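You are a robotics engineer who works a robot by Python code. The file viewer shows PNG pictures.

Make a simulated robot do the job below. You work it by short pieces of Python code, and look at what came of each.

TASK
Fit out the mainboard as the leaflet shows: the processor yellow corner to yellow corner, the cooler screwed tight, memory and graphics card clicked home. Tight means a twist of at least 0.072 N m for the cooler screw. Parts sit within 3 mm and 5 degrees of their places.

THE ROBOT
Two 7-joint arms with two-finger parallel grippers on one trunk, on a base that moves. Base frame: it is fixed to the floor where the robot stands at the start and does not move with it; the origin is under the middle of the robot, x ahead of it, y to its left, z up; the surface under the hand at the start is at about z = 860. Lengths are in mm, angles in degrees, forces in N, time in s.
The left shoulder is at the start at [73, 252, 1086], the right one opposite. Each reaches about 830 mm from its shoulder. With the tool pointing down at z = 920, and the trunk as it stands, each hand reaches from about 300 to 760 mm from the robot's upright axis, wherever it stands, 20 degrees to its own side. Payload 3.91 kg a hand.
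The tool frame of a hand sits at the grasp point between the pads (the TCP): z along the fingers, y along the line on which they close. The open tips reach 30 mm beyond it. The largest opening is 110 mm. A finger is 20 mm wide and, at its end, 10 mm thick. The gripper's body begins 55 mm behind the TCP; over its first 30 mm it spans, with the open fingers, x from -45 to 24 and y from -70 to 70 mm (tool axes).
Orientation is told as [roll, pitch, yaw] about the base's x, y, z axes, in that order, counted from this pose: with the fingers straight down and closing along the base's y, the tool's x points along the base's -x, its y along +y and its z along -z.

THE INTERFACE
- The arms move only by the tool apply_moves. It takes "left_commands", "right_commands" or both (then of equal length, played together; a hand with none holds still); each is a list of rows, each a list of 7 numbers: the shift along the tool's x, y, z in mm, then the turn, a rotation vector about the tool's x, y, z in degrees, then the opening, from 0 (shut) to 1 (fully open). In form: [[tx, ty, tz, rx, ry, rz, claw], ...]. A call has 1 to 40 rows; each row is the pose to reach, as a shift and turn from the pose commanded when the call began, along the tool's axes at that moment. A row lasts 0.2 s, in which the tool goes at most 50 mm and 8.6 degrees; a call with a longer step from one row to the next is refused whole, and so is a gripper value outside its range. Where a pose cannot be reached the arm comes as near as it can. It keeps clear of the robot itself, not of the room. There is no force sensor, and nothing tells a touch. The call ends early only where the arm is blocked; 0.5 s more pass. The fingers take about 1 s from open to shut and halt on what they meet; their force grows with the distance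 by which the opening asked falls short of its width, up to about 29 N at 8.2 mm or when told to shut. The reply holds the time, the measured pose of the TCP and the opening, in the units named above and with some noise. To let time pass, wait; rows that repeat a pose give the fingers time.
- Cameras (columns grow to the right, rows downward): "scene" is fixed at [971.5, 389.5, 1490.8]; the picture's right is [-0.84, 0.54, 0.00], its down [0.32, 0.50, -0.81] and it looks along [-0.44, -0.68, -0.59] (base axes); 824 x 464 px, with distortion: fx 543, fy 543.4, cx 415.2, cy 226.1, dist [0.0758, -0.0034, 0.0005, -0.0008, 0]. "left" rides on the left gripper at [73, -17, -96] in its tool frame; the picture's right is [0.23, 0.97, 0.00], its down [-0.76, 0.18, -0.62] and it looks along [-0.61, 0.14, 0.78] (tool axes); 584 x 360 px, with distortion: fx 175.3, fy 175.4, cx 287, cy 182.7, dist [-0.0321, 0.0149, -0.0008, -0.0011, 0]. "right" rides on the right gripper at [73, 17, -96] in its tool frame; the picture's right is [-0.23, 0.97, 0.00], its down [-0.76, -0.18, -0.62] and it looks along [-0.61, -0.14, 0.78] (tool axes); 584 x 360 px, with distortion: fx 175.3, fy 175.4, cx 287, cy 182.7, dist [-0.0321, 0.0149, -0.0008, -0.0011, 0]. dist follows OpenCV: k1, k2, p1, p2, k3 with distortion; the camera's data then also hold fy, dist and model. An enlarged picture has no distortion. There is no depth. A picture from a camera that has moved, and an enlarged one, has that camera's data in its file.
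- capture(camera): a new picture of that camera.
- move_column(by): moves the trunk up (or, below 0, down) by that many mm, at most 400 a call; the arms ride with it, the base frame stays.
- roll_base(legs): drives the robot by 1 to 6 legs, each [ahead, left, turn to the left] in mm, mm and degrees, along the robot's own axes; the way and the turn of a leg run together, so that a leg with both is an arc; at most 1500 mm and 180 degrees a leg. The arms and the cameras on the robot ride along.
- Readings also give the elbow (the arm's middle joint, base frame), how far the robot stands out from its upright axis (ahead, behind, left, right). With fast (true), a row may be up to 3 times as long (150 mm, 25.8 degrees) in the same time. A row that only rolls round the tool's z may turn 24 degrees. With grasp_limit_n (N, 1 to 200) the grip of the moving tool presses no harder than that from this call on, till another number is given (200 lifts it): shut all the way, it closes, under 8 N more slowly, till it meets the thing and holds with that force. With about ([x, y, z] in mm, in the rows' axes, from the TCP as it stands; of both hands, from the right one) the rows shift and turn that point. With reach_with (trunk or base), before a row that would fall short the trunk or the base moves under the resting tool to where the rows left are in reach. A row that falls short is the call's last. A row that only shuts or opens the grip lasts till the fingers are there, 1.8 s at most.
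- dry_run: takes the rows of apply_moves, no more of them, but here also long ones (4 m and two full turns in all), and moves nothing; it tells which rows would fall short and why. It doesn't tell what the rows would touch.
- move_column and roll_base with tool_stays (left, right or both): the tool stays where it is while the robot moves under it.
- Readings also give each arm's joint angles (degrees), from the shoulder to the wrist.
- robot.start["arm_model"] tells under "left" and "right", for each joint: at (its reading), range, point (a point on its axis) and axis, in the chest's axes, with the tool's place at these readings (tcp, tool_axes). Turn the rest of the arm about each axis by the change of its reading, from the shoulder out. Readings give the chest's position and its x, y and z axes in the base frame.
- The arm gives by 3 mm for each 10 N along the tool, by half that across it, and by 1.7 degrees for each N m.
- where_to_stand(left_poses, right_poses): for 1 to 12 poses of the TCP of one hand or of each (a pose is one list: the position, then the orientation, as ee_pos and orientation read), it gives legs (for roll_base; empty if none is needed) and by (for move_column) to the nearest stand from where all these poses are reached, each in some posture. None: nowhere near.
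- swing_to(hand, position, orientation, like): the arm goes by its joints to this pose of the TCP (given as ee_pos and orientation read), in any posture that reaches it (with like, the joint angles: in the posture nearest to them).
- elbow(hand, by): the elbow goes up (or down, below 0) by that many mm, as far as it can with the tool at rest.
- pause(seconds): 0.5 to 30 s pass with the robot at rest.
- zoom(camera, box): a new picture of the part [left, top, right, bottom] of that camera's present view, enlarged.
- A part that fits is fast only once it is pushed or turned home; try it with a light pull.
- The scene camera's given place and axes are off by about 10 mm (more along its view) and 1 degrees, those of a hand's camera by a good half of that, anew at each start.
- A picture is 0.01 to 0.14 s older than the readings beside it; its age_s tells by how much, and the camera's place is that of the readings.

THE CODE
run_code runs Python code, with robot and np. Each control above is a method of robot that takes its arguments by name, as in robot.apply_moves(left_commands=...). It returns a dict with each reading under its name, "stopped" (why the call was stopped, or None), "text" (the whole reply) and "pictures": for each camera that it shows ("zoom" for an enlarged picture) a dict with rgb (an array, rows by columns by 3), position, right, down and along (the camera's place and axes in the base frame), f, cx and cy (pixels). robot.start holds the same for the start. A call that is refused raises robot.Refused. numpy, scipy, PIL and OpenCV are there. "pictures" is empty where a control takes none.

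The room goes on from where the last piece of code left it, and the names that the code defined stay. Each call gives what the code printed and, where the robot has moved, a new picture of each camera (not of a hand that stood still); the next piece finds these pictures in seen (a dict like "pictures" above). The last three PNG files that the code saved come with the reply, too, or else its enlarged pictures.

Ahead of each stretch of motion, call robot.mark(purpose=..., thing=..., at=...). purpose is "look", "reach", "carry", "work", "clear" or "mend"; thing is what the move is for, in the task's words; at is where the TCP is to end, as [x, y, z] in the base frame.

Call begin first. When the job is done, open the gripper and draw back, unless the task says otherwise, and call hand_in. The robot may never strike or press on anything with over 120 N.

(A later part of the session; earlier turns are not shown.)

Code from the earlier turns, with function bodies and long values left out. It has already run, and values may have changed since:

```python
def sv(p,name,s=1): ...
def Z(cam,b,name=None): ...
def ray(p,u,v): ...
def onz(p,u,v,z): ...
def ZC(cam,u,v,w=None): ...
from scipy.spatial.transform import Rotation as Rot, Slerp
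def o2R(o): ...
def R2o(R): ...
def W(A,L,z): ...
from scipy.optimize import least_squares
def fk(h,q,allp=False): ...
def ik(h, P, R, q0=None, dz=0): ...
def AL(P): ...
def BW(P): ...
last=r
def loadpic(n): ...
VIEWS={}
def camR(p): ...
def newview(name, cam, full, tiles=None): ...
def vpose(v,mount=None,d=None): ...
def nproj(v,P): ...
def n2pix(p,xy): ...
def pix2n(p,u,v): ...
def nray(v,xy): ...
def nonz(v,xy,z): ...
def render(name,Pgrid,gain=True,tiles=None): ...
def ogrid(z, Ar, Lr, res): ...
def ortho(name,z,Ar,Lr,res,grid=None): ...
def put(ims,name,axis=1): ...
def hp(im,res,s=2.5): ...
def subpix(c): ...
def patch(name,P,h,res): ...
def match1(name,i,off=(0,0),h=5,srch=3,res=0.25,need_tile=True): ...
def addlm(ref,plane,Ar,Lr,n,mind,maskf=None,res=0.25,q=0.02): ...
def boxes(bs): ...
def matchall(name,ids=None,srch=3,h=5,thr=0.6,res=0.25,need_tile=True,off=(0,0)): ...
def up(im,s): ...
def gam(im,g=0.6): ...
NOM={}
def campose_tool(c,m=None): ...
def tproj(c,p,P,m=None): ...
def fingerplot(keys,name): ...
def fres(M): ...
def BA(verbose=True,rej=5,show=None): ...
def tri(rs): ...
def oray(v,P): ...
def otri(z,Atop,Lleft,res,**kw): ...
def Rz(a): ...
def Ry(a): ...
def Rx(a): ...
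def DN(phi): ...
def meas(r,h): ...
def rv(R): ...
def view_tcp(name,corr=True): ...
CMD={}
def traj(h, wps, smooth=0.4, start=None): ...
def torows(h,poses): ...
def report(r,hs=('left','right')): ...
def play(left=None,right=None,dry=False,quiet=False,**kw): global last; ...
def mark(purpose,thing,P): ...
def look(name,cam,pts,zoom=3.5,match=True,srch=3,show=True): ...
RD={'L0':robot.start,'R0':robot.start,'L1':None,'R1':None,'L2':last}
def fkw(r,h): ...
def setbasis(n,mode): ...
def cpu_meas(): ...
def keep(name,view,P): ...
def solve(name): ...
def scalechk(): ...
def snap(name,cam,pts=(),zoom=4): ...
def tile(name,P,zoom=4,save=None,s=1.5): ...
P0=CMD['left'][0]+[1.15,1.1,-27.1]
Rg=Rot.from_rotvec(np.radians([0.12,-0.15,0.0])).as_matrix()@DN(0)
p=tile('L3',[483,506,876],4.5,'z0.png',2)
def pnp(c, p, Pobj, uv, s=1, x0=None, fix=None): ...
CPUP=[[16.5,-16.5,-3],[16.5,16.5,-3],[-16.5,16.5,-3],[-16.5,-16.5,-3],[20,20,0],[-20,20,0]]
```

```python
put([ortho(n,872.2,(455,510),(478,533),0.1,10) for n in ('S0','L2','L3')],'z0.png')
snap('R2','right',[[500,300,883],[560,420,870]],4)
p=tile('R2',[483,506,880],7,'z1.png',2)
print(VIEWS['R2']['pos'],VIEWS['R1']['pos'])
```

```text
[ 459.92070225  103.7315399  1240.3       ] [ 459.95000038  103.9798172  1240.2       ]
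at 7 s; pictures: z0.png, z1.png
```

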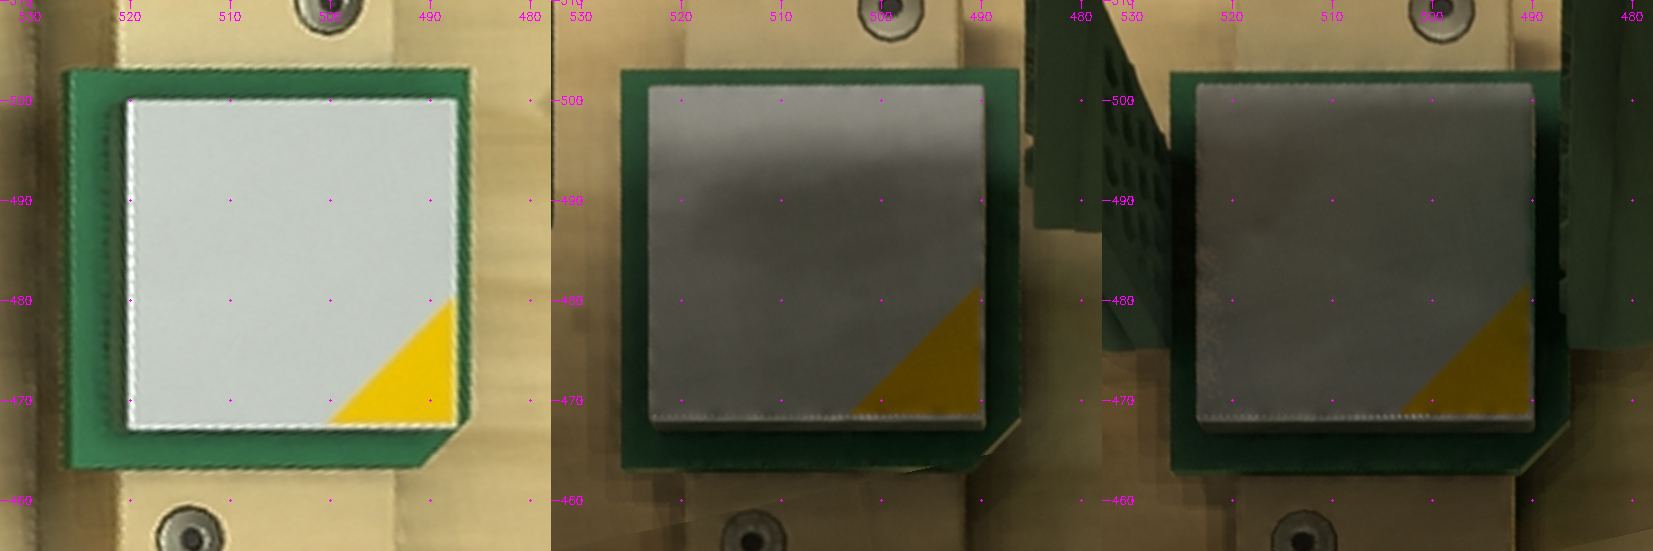

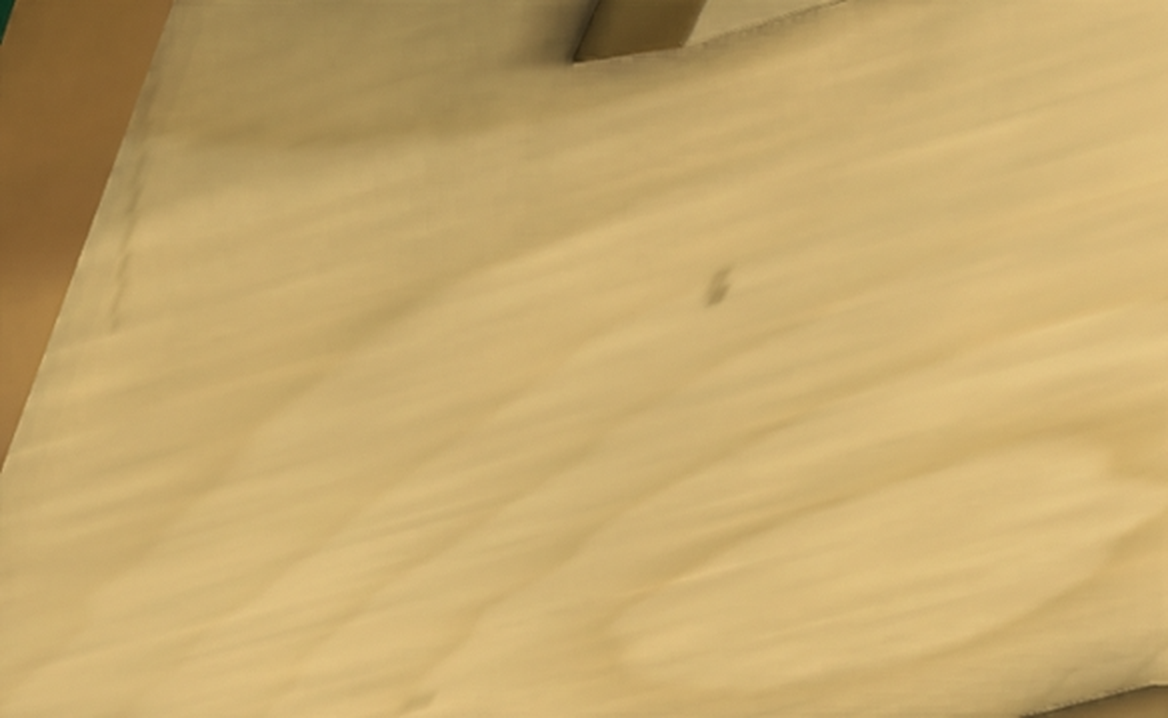

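```python
P1=CMD['left'][0]+[-0.5,0,-1.5]; Rg=CMD['left'][1]
r=play(left=[(P1,Rg,38),(P1,Rg,38),(P1,Rg,0)],grasp_limit_n=15)
look('L4','left',[[482,505,875],[450,430,870],[500,380,883],[480,600,860],[545,520,860]],3,show=False)
p=tile('L4',[483,506,876],4.5,'z0.png',2)
```

```text
left at [484.3 506.4 904.2] err [ 1.3 -0.2  2.8] rot err [-0.02 -0.15  0.1 ] w 32.1 q [121.6, 62.1, -88.0, 142.7, 92.0, -91.4, 81.5]
L4 matched 35 [ 1.25 -1.43]
L4 matched 36 [-0.01 -0.01]
tcp by vision [484.1  506.73 903.75] vs cmd [1.05 0.18 2.35] rot [ 0.01 -0.04  0.08]
at 8 s; pictures: scene, left, z0.png
```

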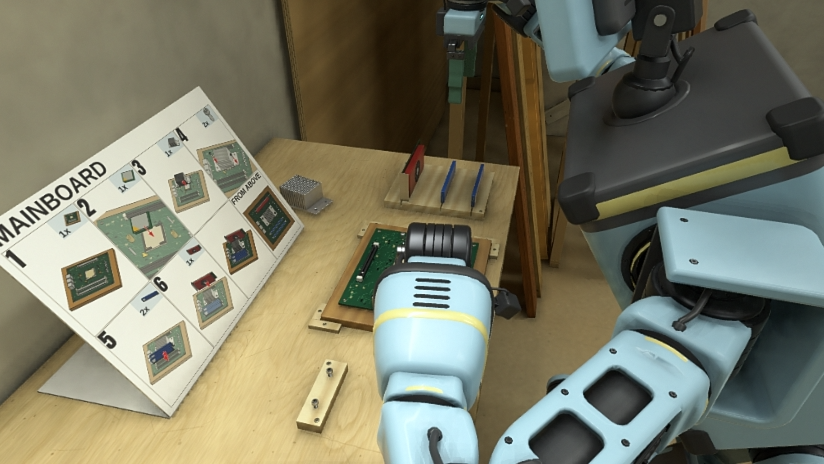

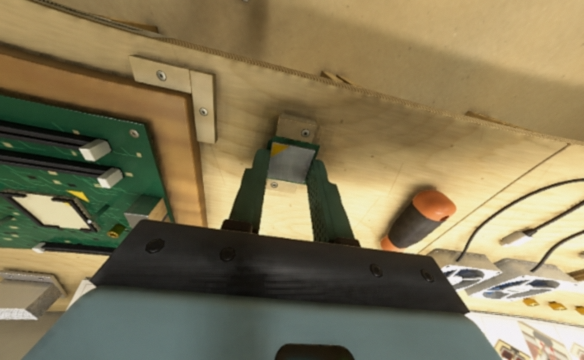

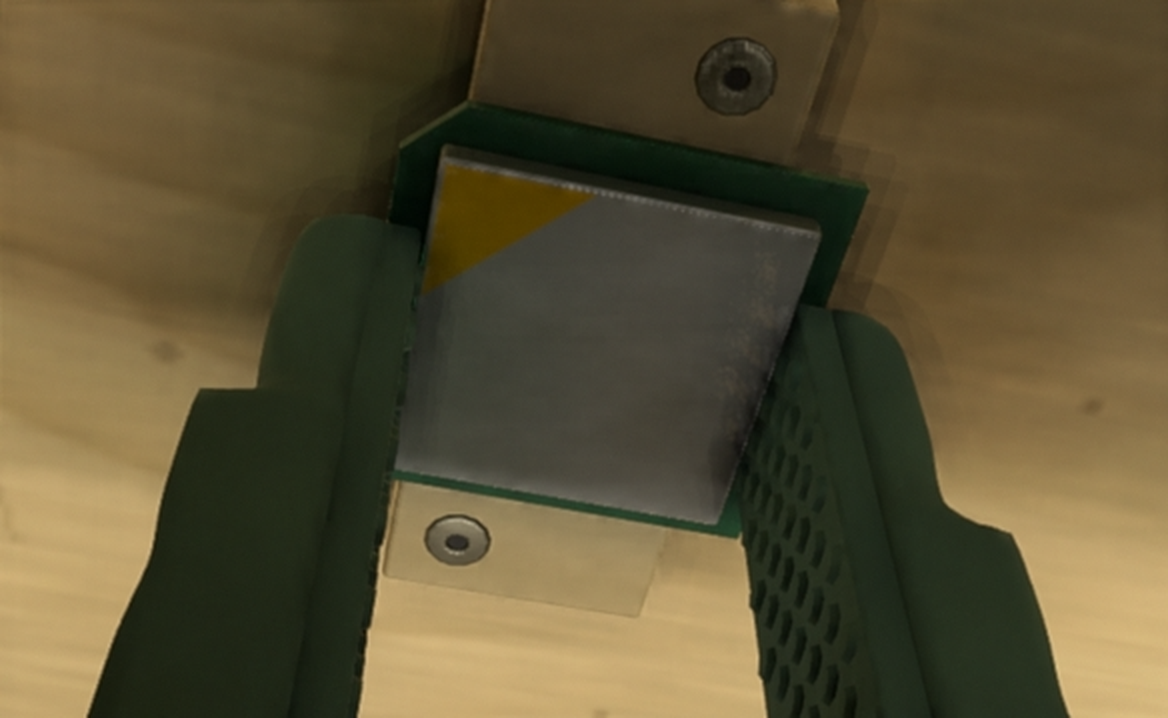

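```python
SOCK=np.array([575.4,307.0,889])
tr=traj('left',[([483.5,506.5,925],None,0,60),([490,490,975],DN(-8),0,150),([570,320,975],DN(-88),0,200,38),([575.4,307,955],DN(-90),0,120),([575.4,307,929],None,0,50)],smooth=0.6)
play(left=tr,dry=True)
mark('carry','processor',[575.4,307,920])
r=play(left=tr)
look('L5','left',[[575,307,889],[620,300,883],[530,300,883],[575,250,883],[520,370,883],[620,370,883],[575,345,883]],3)
p=tile('L5',[575,307,893],4.5,'z0.png',2)
```

```text
21 rows: every row is in reach
left at [575.5 307.5 929.5] err [0.1 0.5 0.5] rot err [ 0.2 -0.2  0.2] w 32.0 q [122.1, 20.3, -84.4, 109.5, 92.7, -95.4, 0.2]
L5 matched 74 [-0.51  2.02]
L5 matched 79 [0. 0.]
scene [-6.420e+00  9.110e+00  1.501e+01 -2.500e-01 -1.700e-01 -1.000e-02] +- [0.81 0.37 0.75 0.01 0.05 0.04]
left [ 0.11 -5.33  1.73 -0.24 -0.49  0.52] +- [0.21 0.21 0.36 0.04 0.05 0.06]
right [ 4.39 -0.    3.52 -0.33  0.13  0.49] +- [0.26 0.27 0.37 0.08 0.08 0.08]
{'pcb': (882.52, 0.42), 'tab': (858.63, 0.44)} rejected 1 finger rms 0.58
  L5 79 med 0.35 [ 0.31 -0.82  0.39 -0.08 -0.06 -0.04]
tcp by vision [575.8  306.5  930.02] vs cmd [ 0.4  -0.5   1.02] rot [ 0.12 -0.26  0.16]
at 13 s; pictures: scene, left, z0.png
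```

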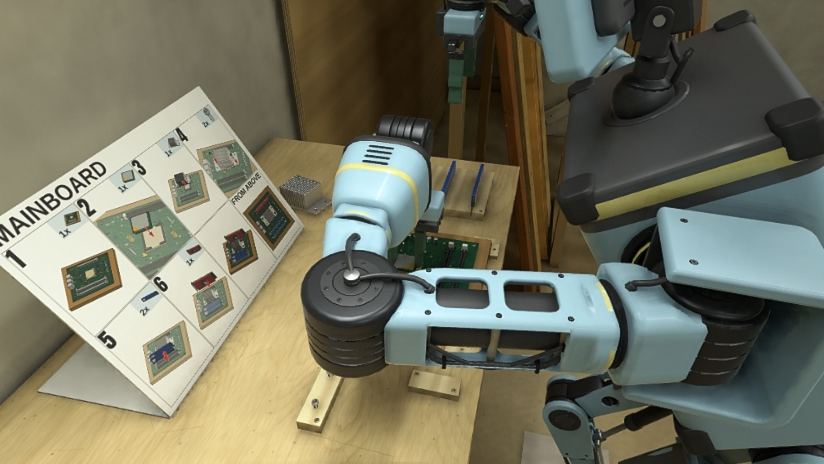

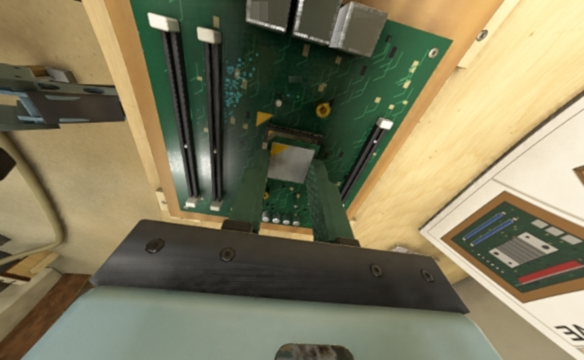

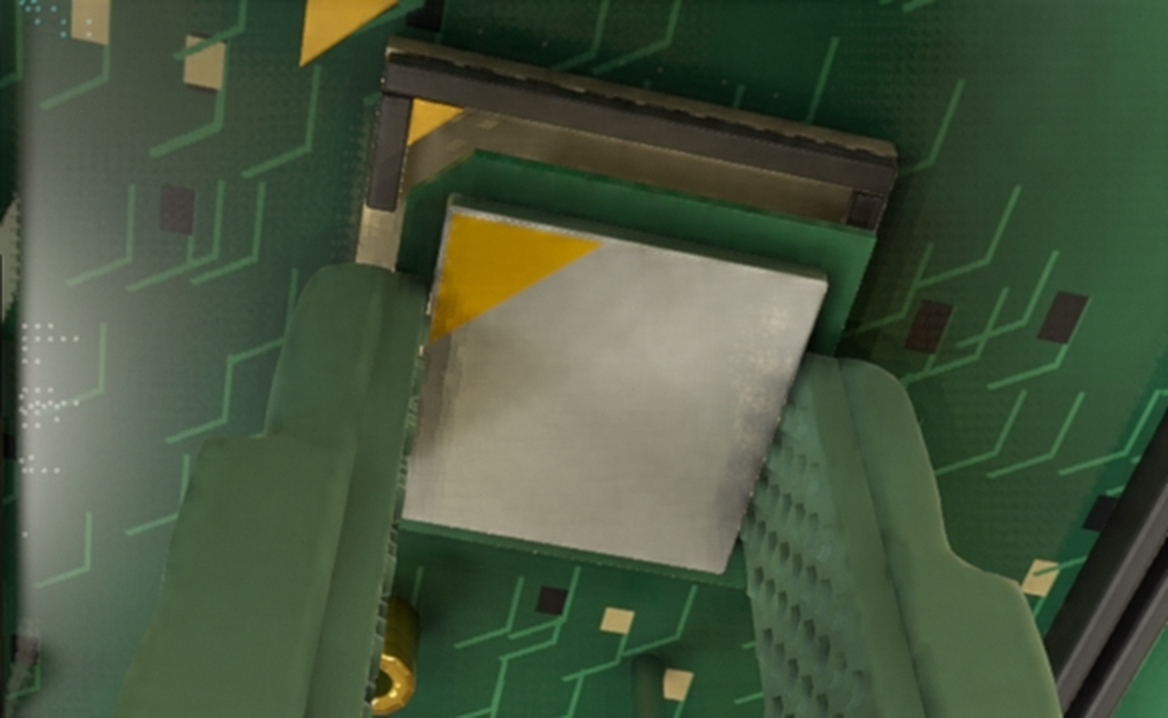

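```python
for k in ['y1','lid1','sub1','sub2','sub3']: print(k,solve(k)[0].round(2))
P4,R4=view_tcp('L4'); P5,R5=view_tcp('L5'); print(P4,P5)
look('R3','right',[[575,307,895],[620,300,883],[520,300,883],[575,230,883],[520,230,883],[640,240,883]],6,show=False)
zs=solve('sub2')[0][2]; zc=zs+P5[2]-P4[2]; print(zs,zc)
put([ortho('L4',zs,(455,510),(478,533),0.1,10),ortho('L5',zc,(548,603),(279,334),0.1,10),ortho('R3',zc,(548,603),(279,334),0.1,10)],'z0.png')
put([ortho(n,888.9,(548,603),(279,334),0.1,10) for n in ('S0','R1','L5')],'z1.png')
p=tile('R3',[575,307,895],8,'z2.png',1.6)
```

```text
y1 [479.93 490.31 875.12]
lid1 [499.86 522.8  874.82]
sub1 [503.26 526.26 871.98]
sub2 [503.32 486.44 872.04]
sub3 [463.42 526.15 872.1 ]
[484.00021306 506.93765432 903.64985641] [575.8017926  306.50368279 930.01557923]
R3 matched 76 [ 0.25 -0.9 ]
R3 matched 75 [ 0.   -0.02]
tcp by vision [ 532.43   86.02 1144.77] vs cmd [-0.35 -0.05  0.55] rot [ 0.03  0.01 -0.  ]
871.9659453157501 898.3316681379931
at 13 s; pictures: z0.png, z1.png, z2.png
```

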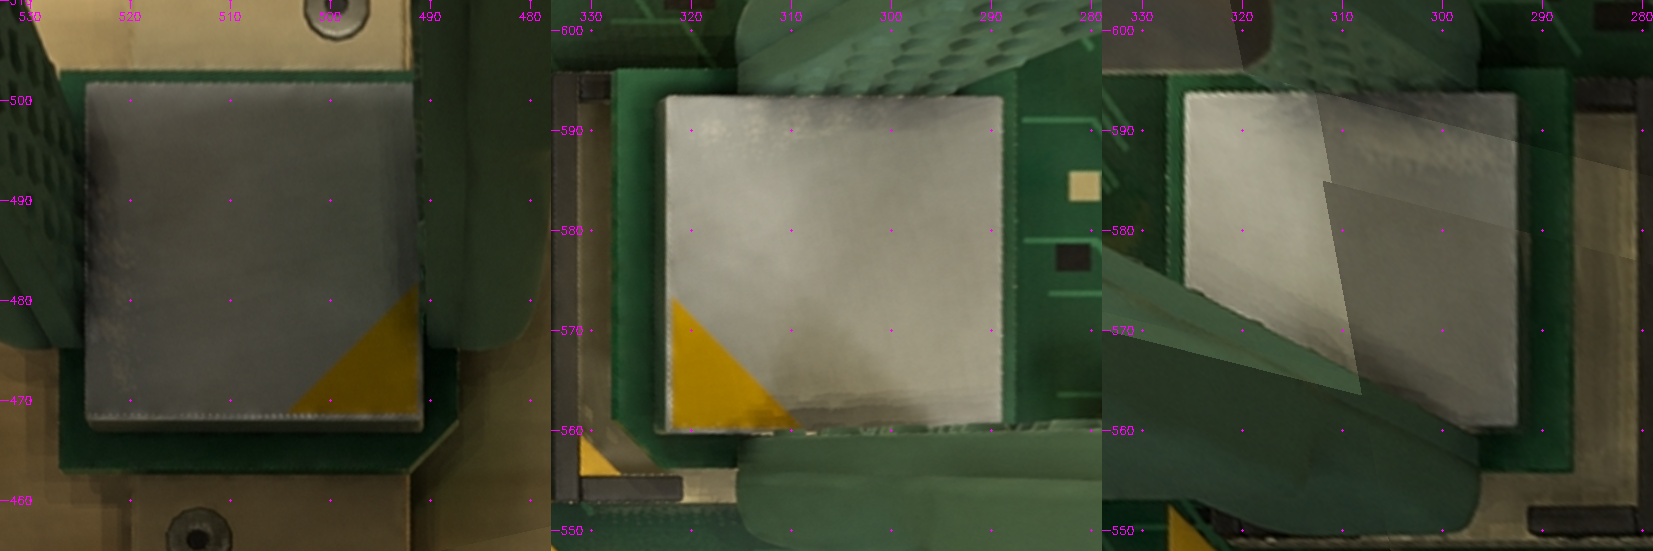

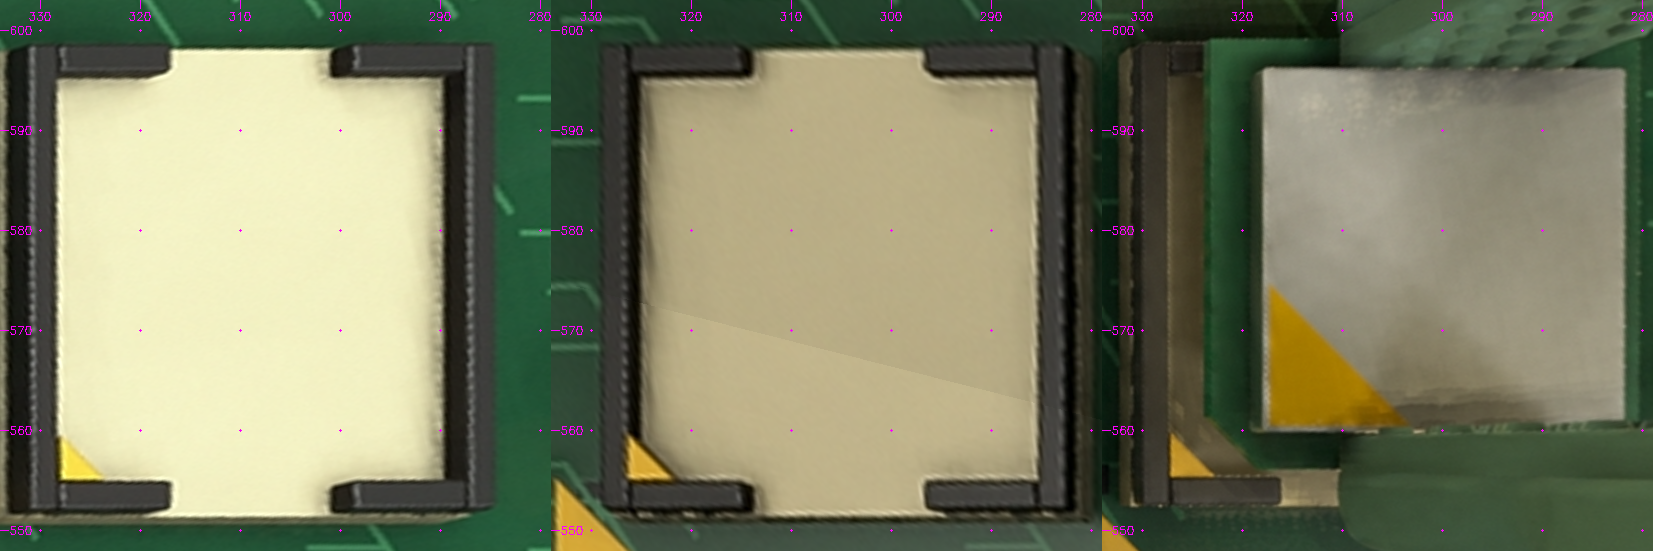

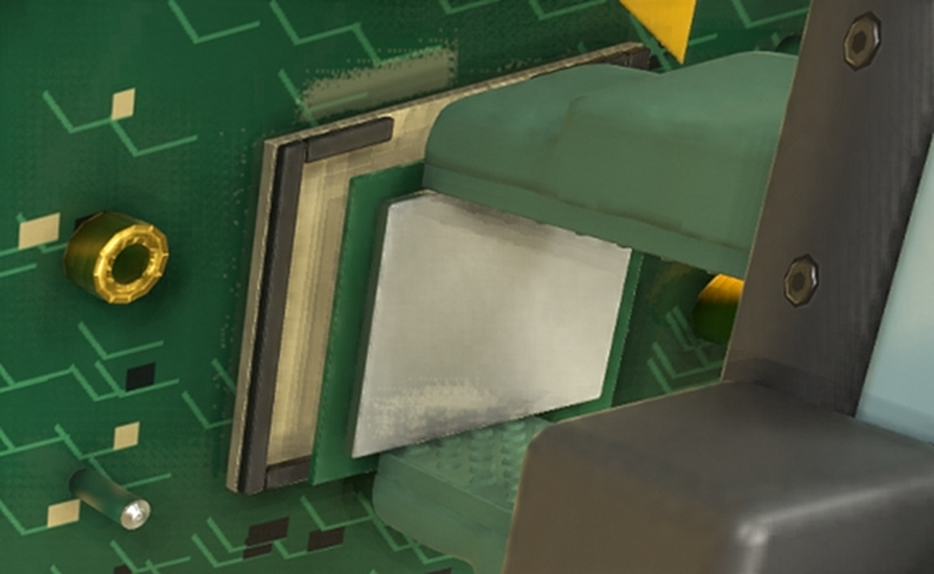

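```python
P1=CMD['left'][0]+[-0.35,-0.8,-8]
r=play(left=traj('left',[(P1,None,0,20)],smooth=0.4))
look('L6','left',[[575,307,889],[620,300,883],[530,300,883],[520,370,883],[620,370,883],[575,345,883]],3,show=False)
P6,R6=view_tcp('L6'); print('cpu centre',(np.array([576,307.45,898.33])+P6-P5).round(2),'socket 575.65 306.65 rim 887.7')
p=tile('L6',[575,315,890],4.5,'z0.png',2)
```

```text
left at [576.3 307.5 921.7] err [1.3 1.3 0.7] rot err [ 0.1 -0.2  0.2] w 32.0 q [121.3, 20.5, -85.0, 109.7, 91.8, -94.9, 0.2]
L6 matched 71 [-0.    0.35]
L6 matched 78 [ 0.   -0.01]
tcp by vision [576.17 307.4  922.13] vs cmd [1.12 1.2  1.13] rot [ 0.07 -0.25  0.19]
cpu centre [576.37 308.34 890.45] socket 575.65 306.65 rim 887.7
at 14 s; pictures: scene, left, z0.png
```

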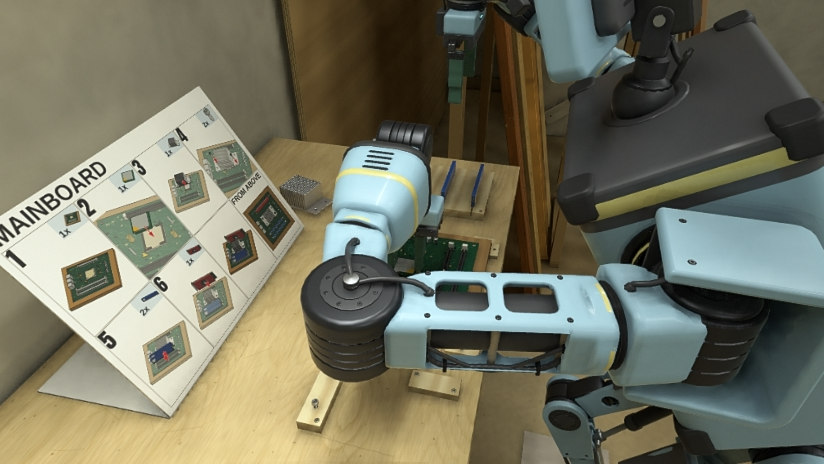

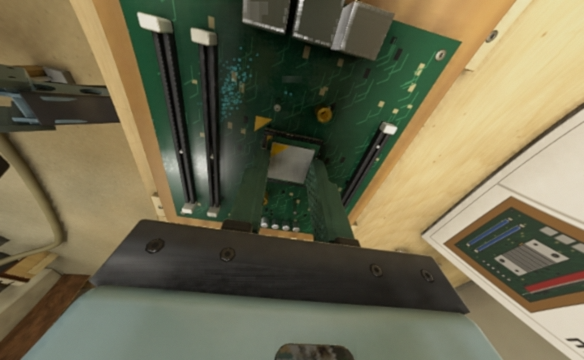

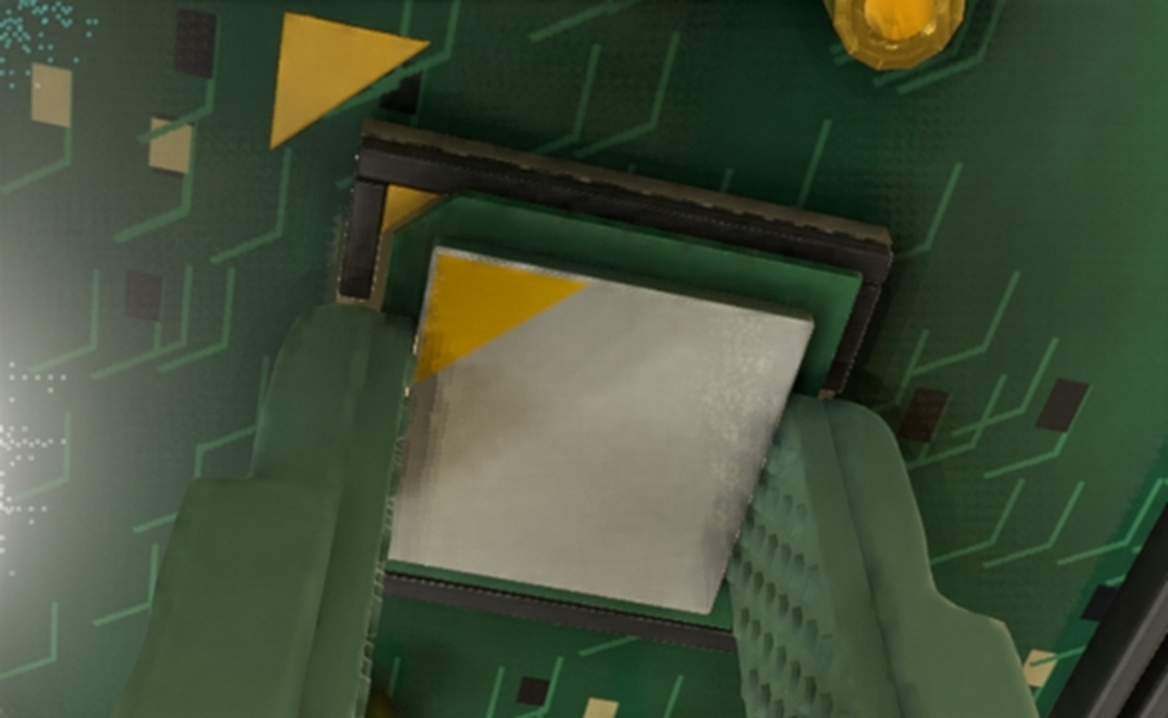

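```python
P1=CMD['left'][0]+[-0.7,-1.7,-0.7]
r=play(left=traj('left',[(P1,None,0,10)],smooth=0.2))
look('L7','left',[[575,307,889],[620,300,883],[530,300,883],[520,370,883],[620,370,883],[575,345,883]],3,show=False)
P6,R6=view_tcp('L7'); print('cpu centre',(np.array([576,307.45,898.33])+P6-P5).round(2),'socket 575.65 306.65 rim 887.7')
p=tile('L7',[575,315,890],4.5,'z0.png',2)
```

```text
left at [575.6 305.1 920.6] err [1.2 0.6 0.3] rot err [ 0.2 -0.2  0.2] w 32.0 q [121.2, 20.1, -85.1, 109.6, 91.6, -94.8, 0.5]
L7 matched 69 [ 0.31 -0.06]
L7 matched 74 [-0.01  0.  ]
tcp by vision [575.35 305.16 920.46] vs cmd [1.   0.66 0.16] rot [ 0.13 -0.22  0.21]
cpu centre [575.55 306.1  888.77] socket 575.65 306.65 rim 887.7
at 14 s; pictures: scene, z0.png
```

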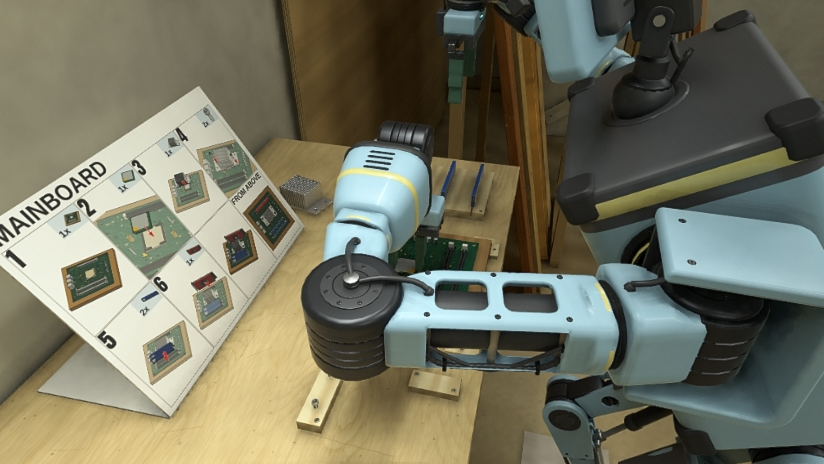

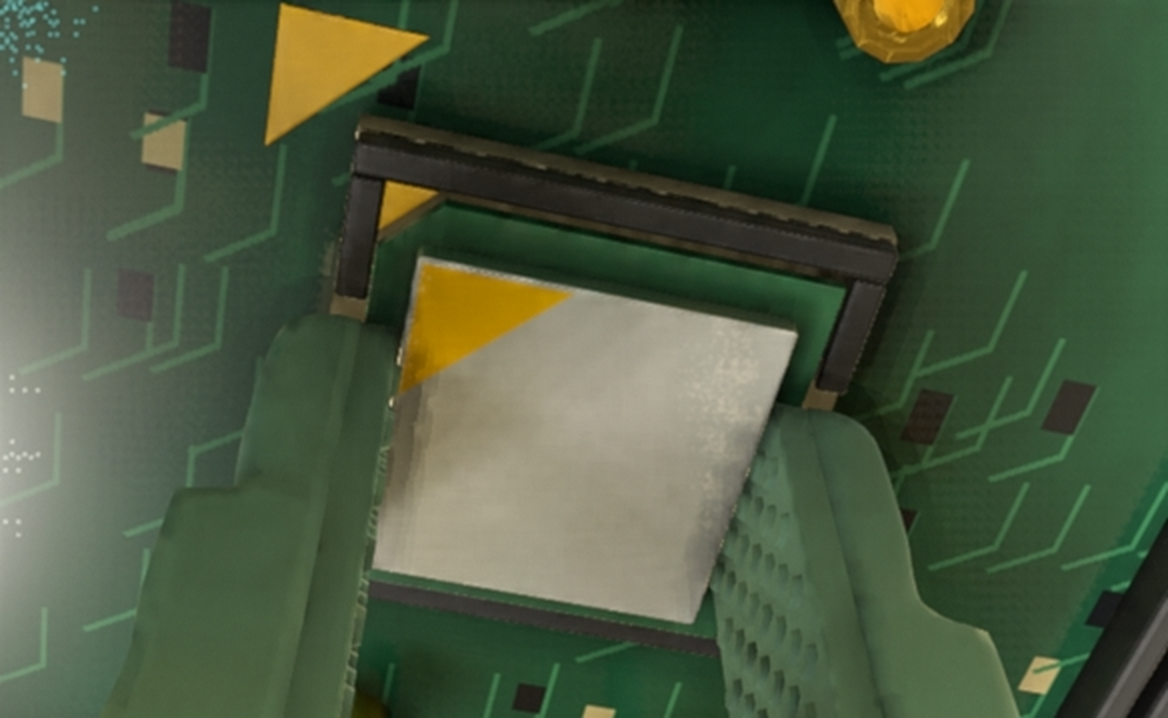

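```python
P1=CMD['left'][0]+[0.05,0.5,-2.2]
r=play(left=traj('left',[(P1,None,0,6)],smooth=0.2))
look('L8','left',[[575,307,889],[620,300,883],[530,300,883],[520,370,883],[620,370,883],[575,345,883]],3,show=False)
P6,R6=view_tcp('L8'); print('cpu centre',(np.array([576,307.45,898.33])+P6-P5).round(2),'socket 575.65 306.65 rim 887.7')
p=tile('L8',[575,315,890],4.5,'z0.png',2)
p=ZC('right',*n2pix(VIEWS['R3']['full'],nproj('R3',[575,300,889])[0]),60); sv(p,'z1.png',1.6)
```

```text
left at [574.5 305.6 919.1] err [0.1 0.6 1. ] rot err [ 0.1 -0.3  0.1] w 32.0 q [121.1, 20.1, -85.1, 109.6, 91.5, -94.7, 0.4]
L8 matched 71 [-0.89  0.78]
L8 matched 74 [ 0.   -0.01]
tcp by vision [575.22 305.15 919.52] vs cmd [0.82 0.15 1.42] rot [ 0.06 -0.23  0.17]
cpu centre [575.41 306.1  887.83] socket 575.65 306.65 rim 887.7
at 15 s; pictures: scene, z0.png, z1.png
```

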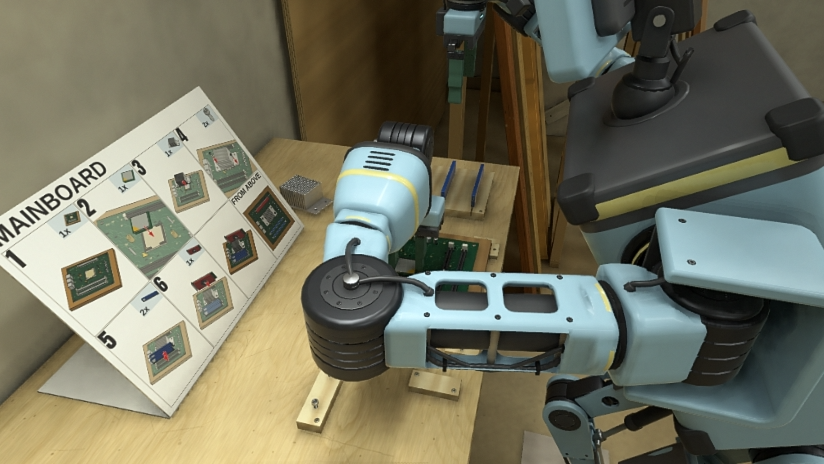

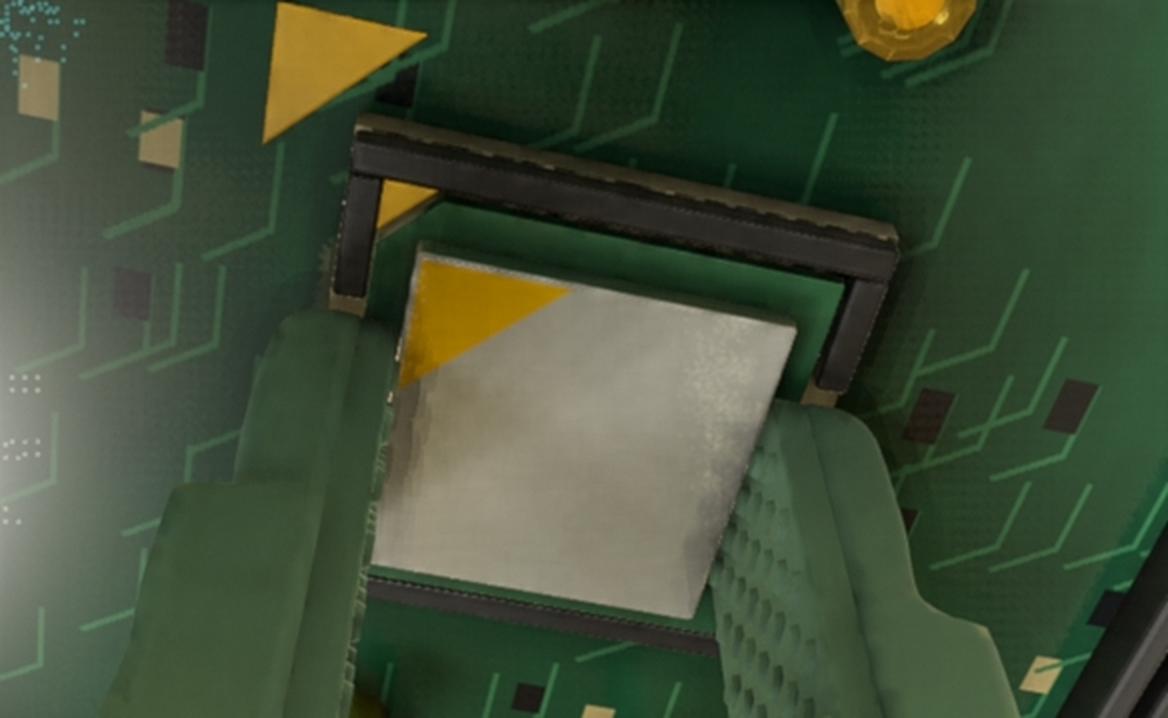

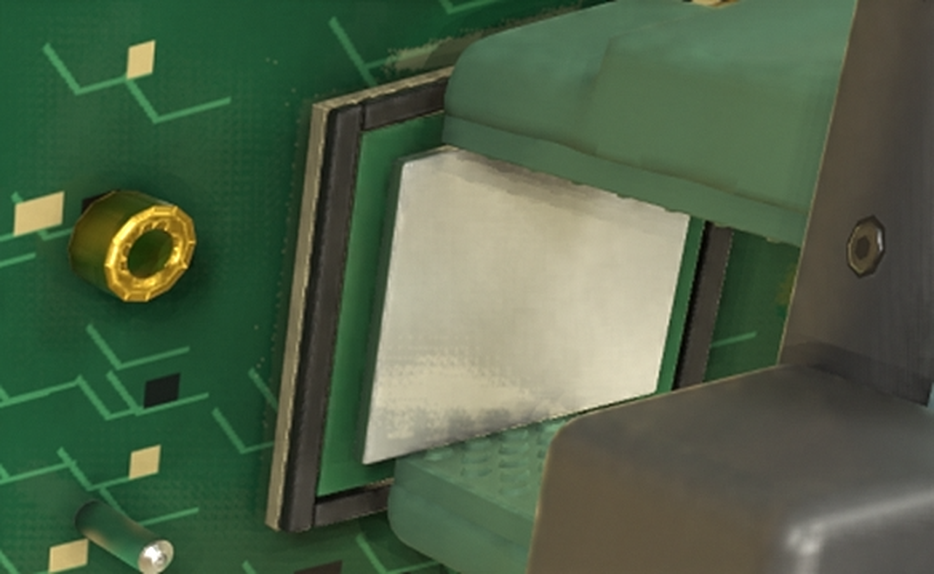

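```python
put([ortho(n,862.6,(770,925),(40,180),0.25,20) for n in ('S0','R1')],'z0.png')
put([ortho(n,898.5,(790,905),(60,175),0.2,20) for n in ('S0','R1')],'z1.png')
put([ortho(n,886,(595,650),(505,615),0.2,10) for n in ('S0','L1','R1')],'z2.png')
```

```text
at 15 s; pictures: z0.png, z1.png, z2.png
```

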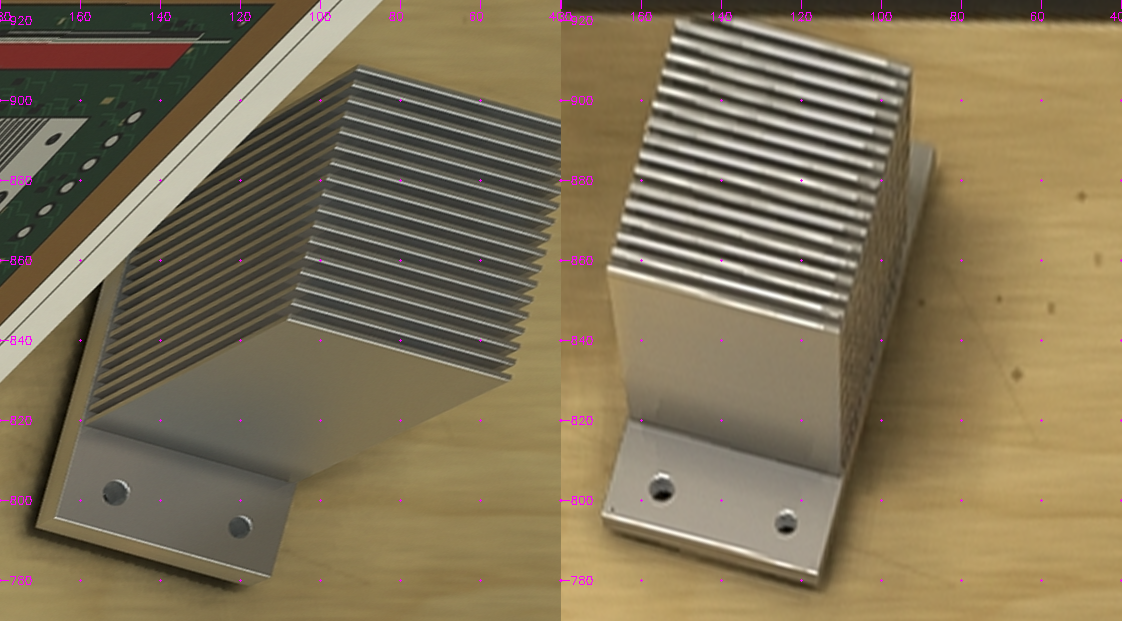

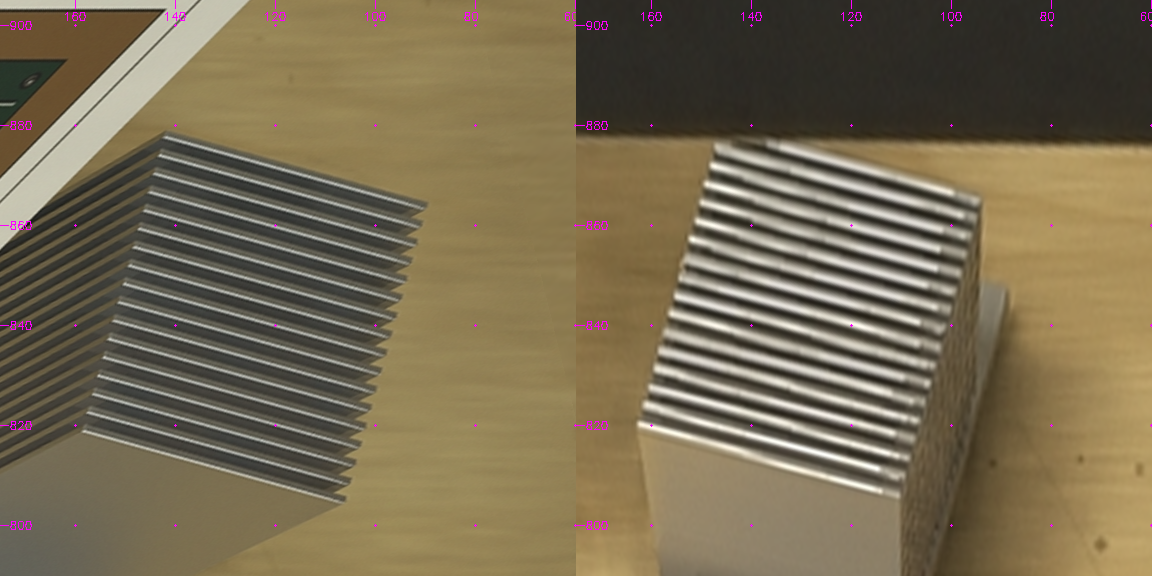

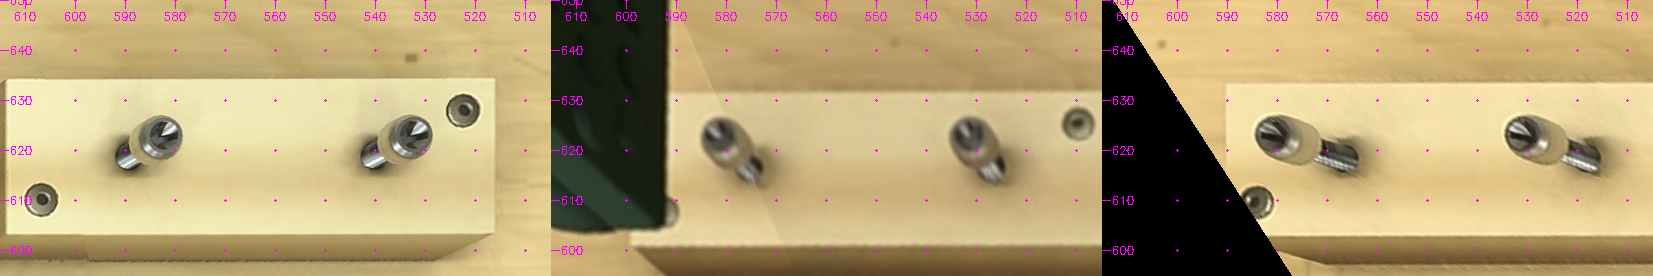

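```python
S=VIEWS['S0']['full']
print('leaflet corners',nonz('S0',pix2n(S,304.5,228.5),859).round(1),nonz('S0',pix2n(S,170,417),859).round(1))
o,d=nray('S0',pix2n(S,198.5,86.5)); 
Lr=nonz('S0',pix2n(S,304.5,228.5),859)[1]; print('top right if same L',(o+d*(Lr-o[1])/d[1]).round(1))
p=VIEWS['R1']['tiles'][12]
print('R1',nonz('R1',pix2n(p,447,72),859).round(1)); o,d=nray('R1',pix2n(p,478,198)); print([(o+d*(z-o[2])/d[2]).round(0) for z in (900,930,960)])
for k,d in {'cf1':{'S0':(83,431),'R1':(638-576,424)},'cf2':{'S0':(345,501),'R1':(900-576,497)},'cf3':{'S0':(428,204),'R1':(981-576,197)}}.items():
    for v,(x,y) in d.items(): keep(k,v,[905-y*.2,175-x*.2,898.5])
    print(k,solve(k))
for k,d in {'ch1':{'S0':(116,492),'R1':(662-561,488)},'ch2':{'S0':(240,526),'R1':(786-561,522)}}.items():
    for v,(x,y) in d.items(): keep(k,v,[925-y*.25,180-x*.25,862.6])
    print(k,solve(k))
COOL=np.array([839.4,127.7,901.5]); 
trR=traj('right',[([790,125,1020],DN(-14),72,250),([839.4,127.7,985],DN(-14.7),72,150),([839.4,127.7,950],None,None,100)],smooth=0.6)
play(right=trR,dry=True)
```

```text
leaflet corners [800.6 211.3 859. ] [803.3 627.3 859. ]
top right if same L [ 950.4  211.3 1123.1]
R1 [802.7 210.5 859. ]
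[array([877., 217., 900.]), array([840., 207., 930.]), array([804., 197., 960.])]
cf1 (array([816.95495298, 162.15102147, 901.32366383]), np.float64(0.18739656854196254))
cf2 (array([802.80588537, 110.18067619, 901.28526831]), np.float64(0.014914189353873659))
cf3 (array([861.70886274,  94.14653932, 901.67993371]), np.float64(0.07441138348131178))
ch1 (array([800.39146433, 154.42326451, 865.27132655]), np.float64(0.13868991768853117))
ch2 (array([791.8859244 , 123.64905779, 865.34243405]), np.float64(0.14268829220894666))
13 rows: every row is in reach
at 15 s; pictures: scene
```

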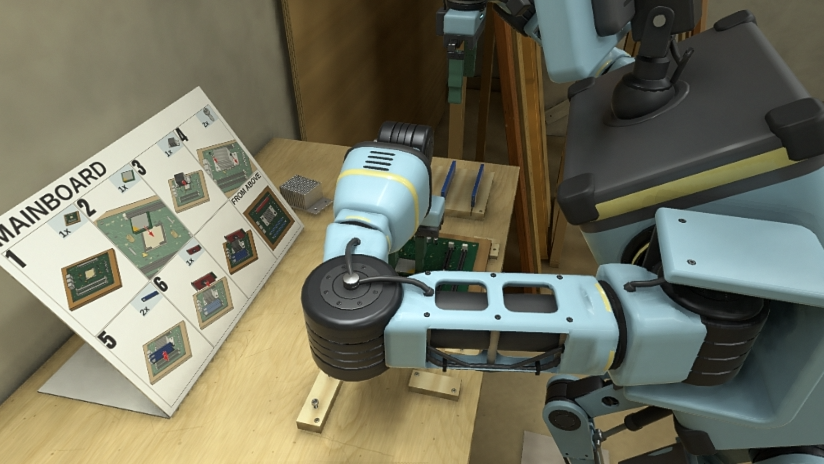

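```python
P0,R0_,_=CMD['left']
mark('clear','processor',P0+[0,0,45])
tr=[(P0+[0,0,0.8],R0_,37)]; st=tr[-1]
tr+=traj('left',[(P0+[0,0,10],None,38,50),(P0+[0,0,50],None,38,150)],start=st)
r=play(left=tr)
look('L9','left',[[575,307,889],[620,300,883],[530,300,883],[520,370,883],[620,370,883],[575,250,883]],3.5,show=False)
p=tile('L9',[575,307,888],6,'z0.png',2)
look('R4','right',[[575,307,889],[620,300,883],[520,300,883],[575,230,883]],6,show=False)
put([ortho(n,z,(548,603),(279,334),0.1,10) for n,z in (('L9',889.8),('R4',889.8))],'z1.png')
```

```text
left at [575.7 305.  968.5] err [ 1.3 -0.   0.4] rot err [ 0.1 -0.2  0.1] w 37.4 q [125.0, 19.6, -80.9, 108.2, 96.7, -98.8, 0.2]
L9 matched 89 [ 0.23 -0.48]
L9 matched 95 [ 0. -0.]
tcp by vision [575.57 305.36 968.36] vs cmd [1.17 0.36 0.26] rot [ 0.08 -0.19  0.15]
R4 matched 87 [-0.45 -0.66]
R4 matched 87 [-0.02 -0.01]
tcp by vision [ 532.32   86.04 1145.09] vs cmd [-0.46 -0.03  0.86] rot [-0.02  0.   -0.01]
at 17 s; pictures: scene, left, z0.png, z1.png
```

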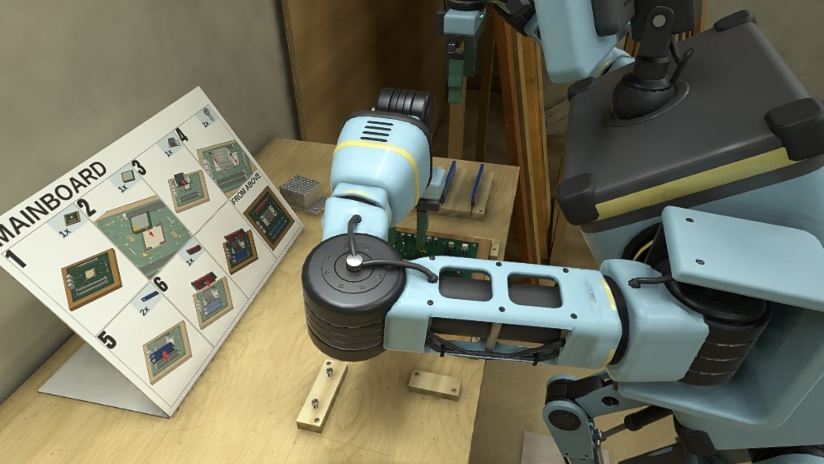

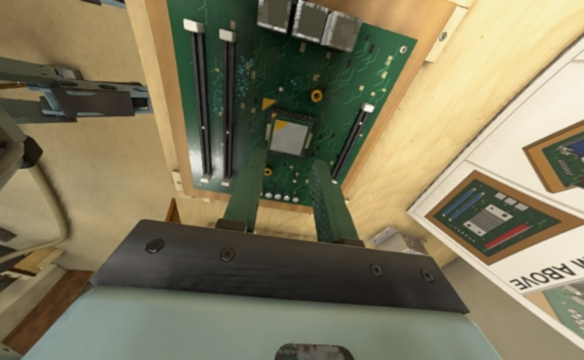

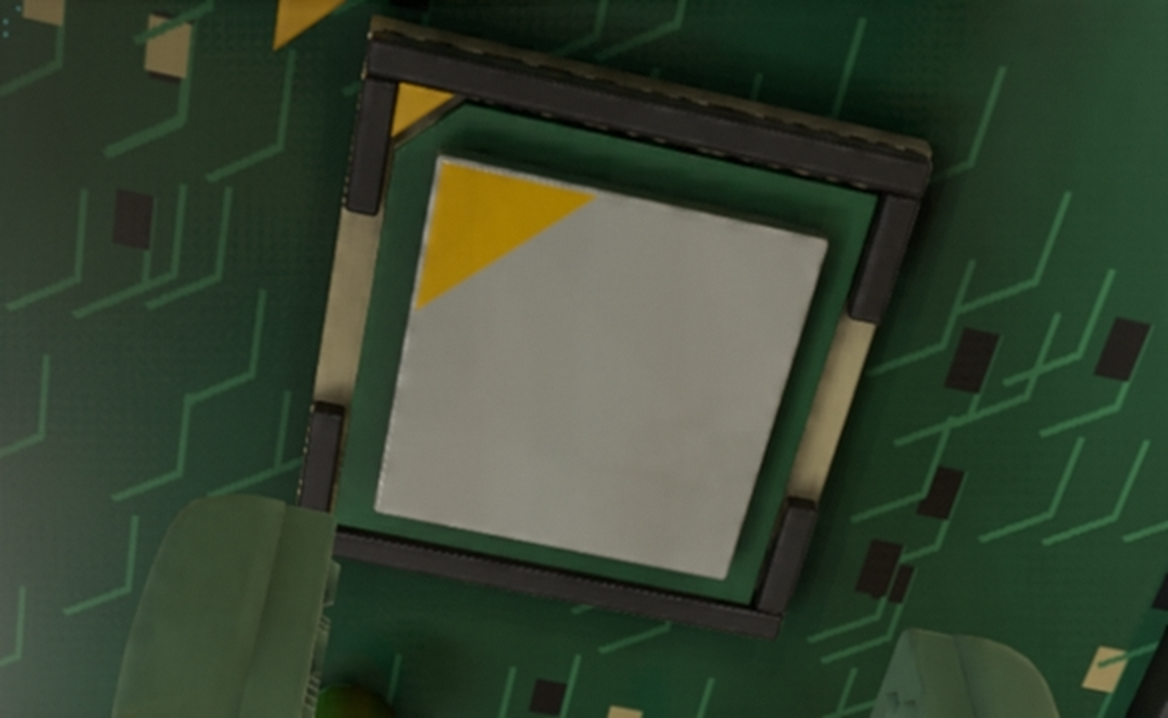

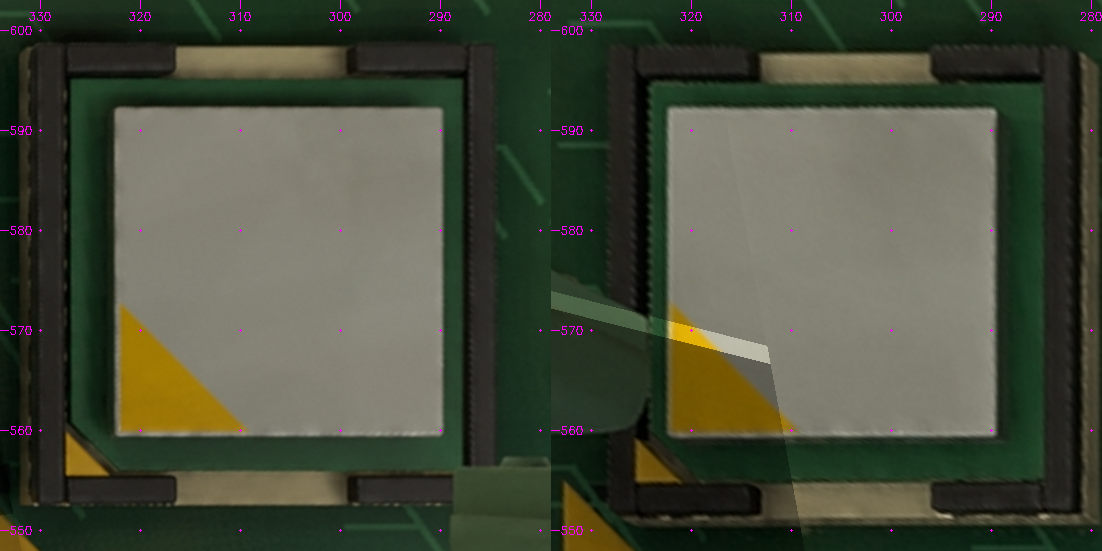

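```python
trL=traj('left',[([600,420,985],None,30,200),([623,531,975],DN(-90),24,150),([623,531,950],None,24,80)],smooth=0.6)
play(left=trL,right=trR,dry=True)
mark('reach','cooler',[839.4,127.7,912])
r=play(left=trL,right=trR,grasp_limit_n=200)
look('R5','right',[[800,135,865],[840,128,900],[760,60,860],[740,160,860],[740,260,860],[680,120,860],[640,250,883],[800,30,860]],3,show=False)
p=tile('R5',[825,130,890],3.5,'z0.png',2)
look('L10','left',[[623,531,880],[623,590,880],[680,480,860],[560,500,860],[700,560,860],[575,307,890],[560,580,860],[640,400,883]],3.5,show=False)
p=tile('L10',[623,540,885],5,'z1.png',2)
```

```text
13 rows: every row is in reach
left at [623.5 531.6 950.8] err [0.5 0.6 0.8] rot err [ 0.1 -0.3 -0. ] w 24.7 q [123.8, 54.1, -80.5, 112.8, 95.4, -99.8, -30.0]
right at [841.6 127.8 949.5] err [ 2.2  0.1 -0.5] rot err [ 0.07 -0.12  0.1 ] w 73.0 q [129.8, 3.1, -97.6, 27.7, -79.8, 93.7, -141.7]
R5 matched 13 [0.66 1.31]
R5 matched 13 [0.   0.01]
tcp by vision [841.33 127.54 949.79] vs cmd [ 1.93 -0.16 -0.21] rot [ 0.03 -0.07  0.16]
L10 matched 29 [ 0.27 -0.41]
L10 matched 30 [-0.01  0.01]
tcp by vision [623.73 531.32 949.95] vs cmd [ 0.73  0.32 -0.05] rot [ 0.14 -0.22  0.07]
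at 20 s; pictures: scene, right, left, z0.png, z1.png
```

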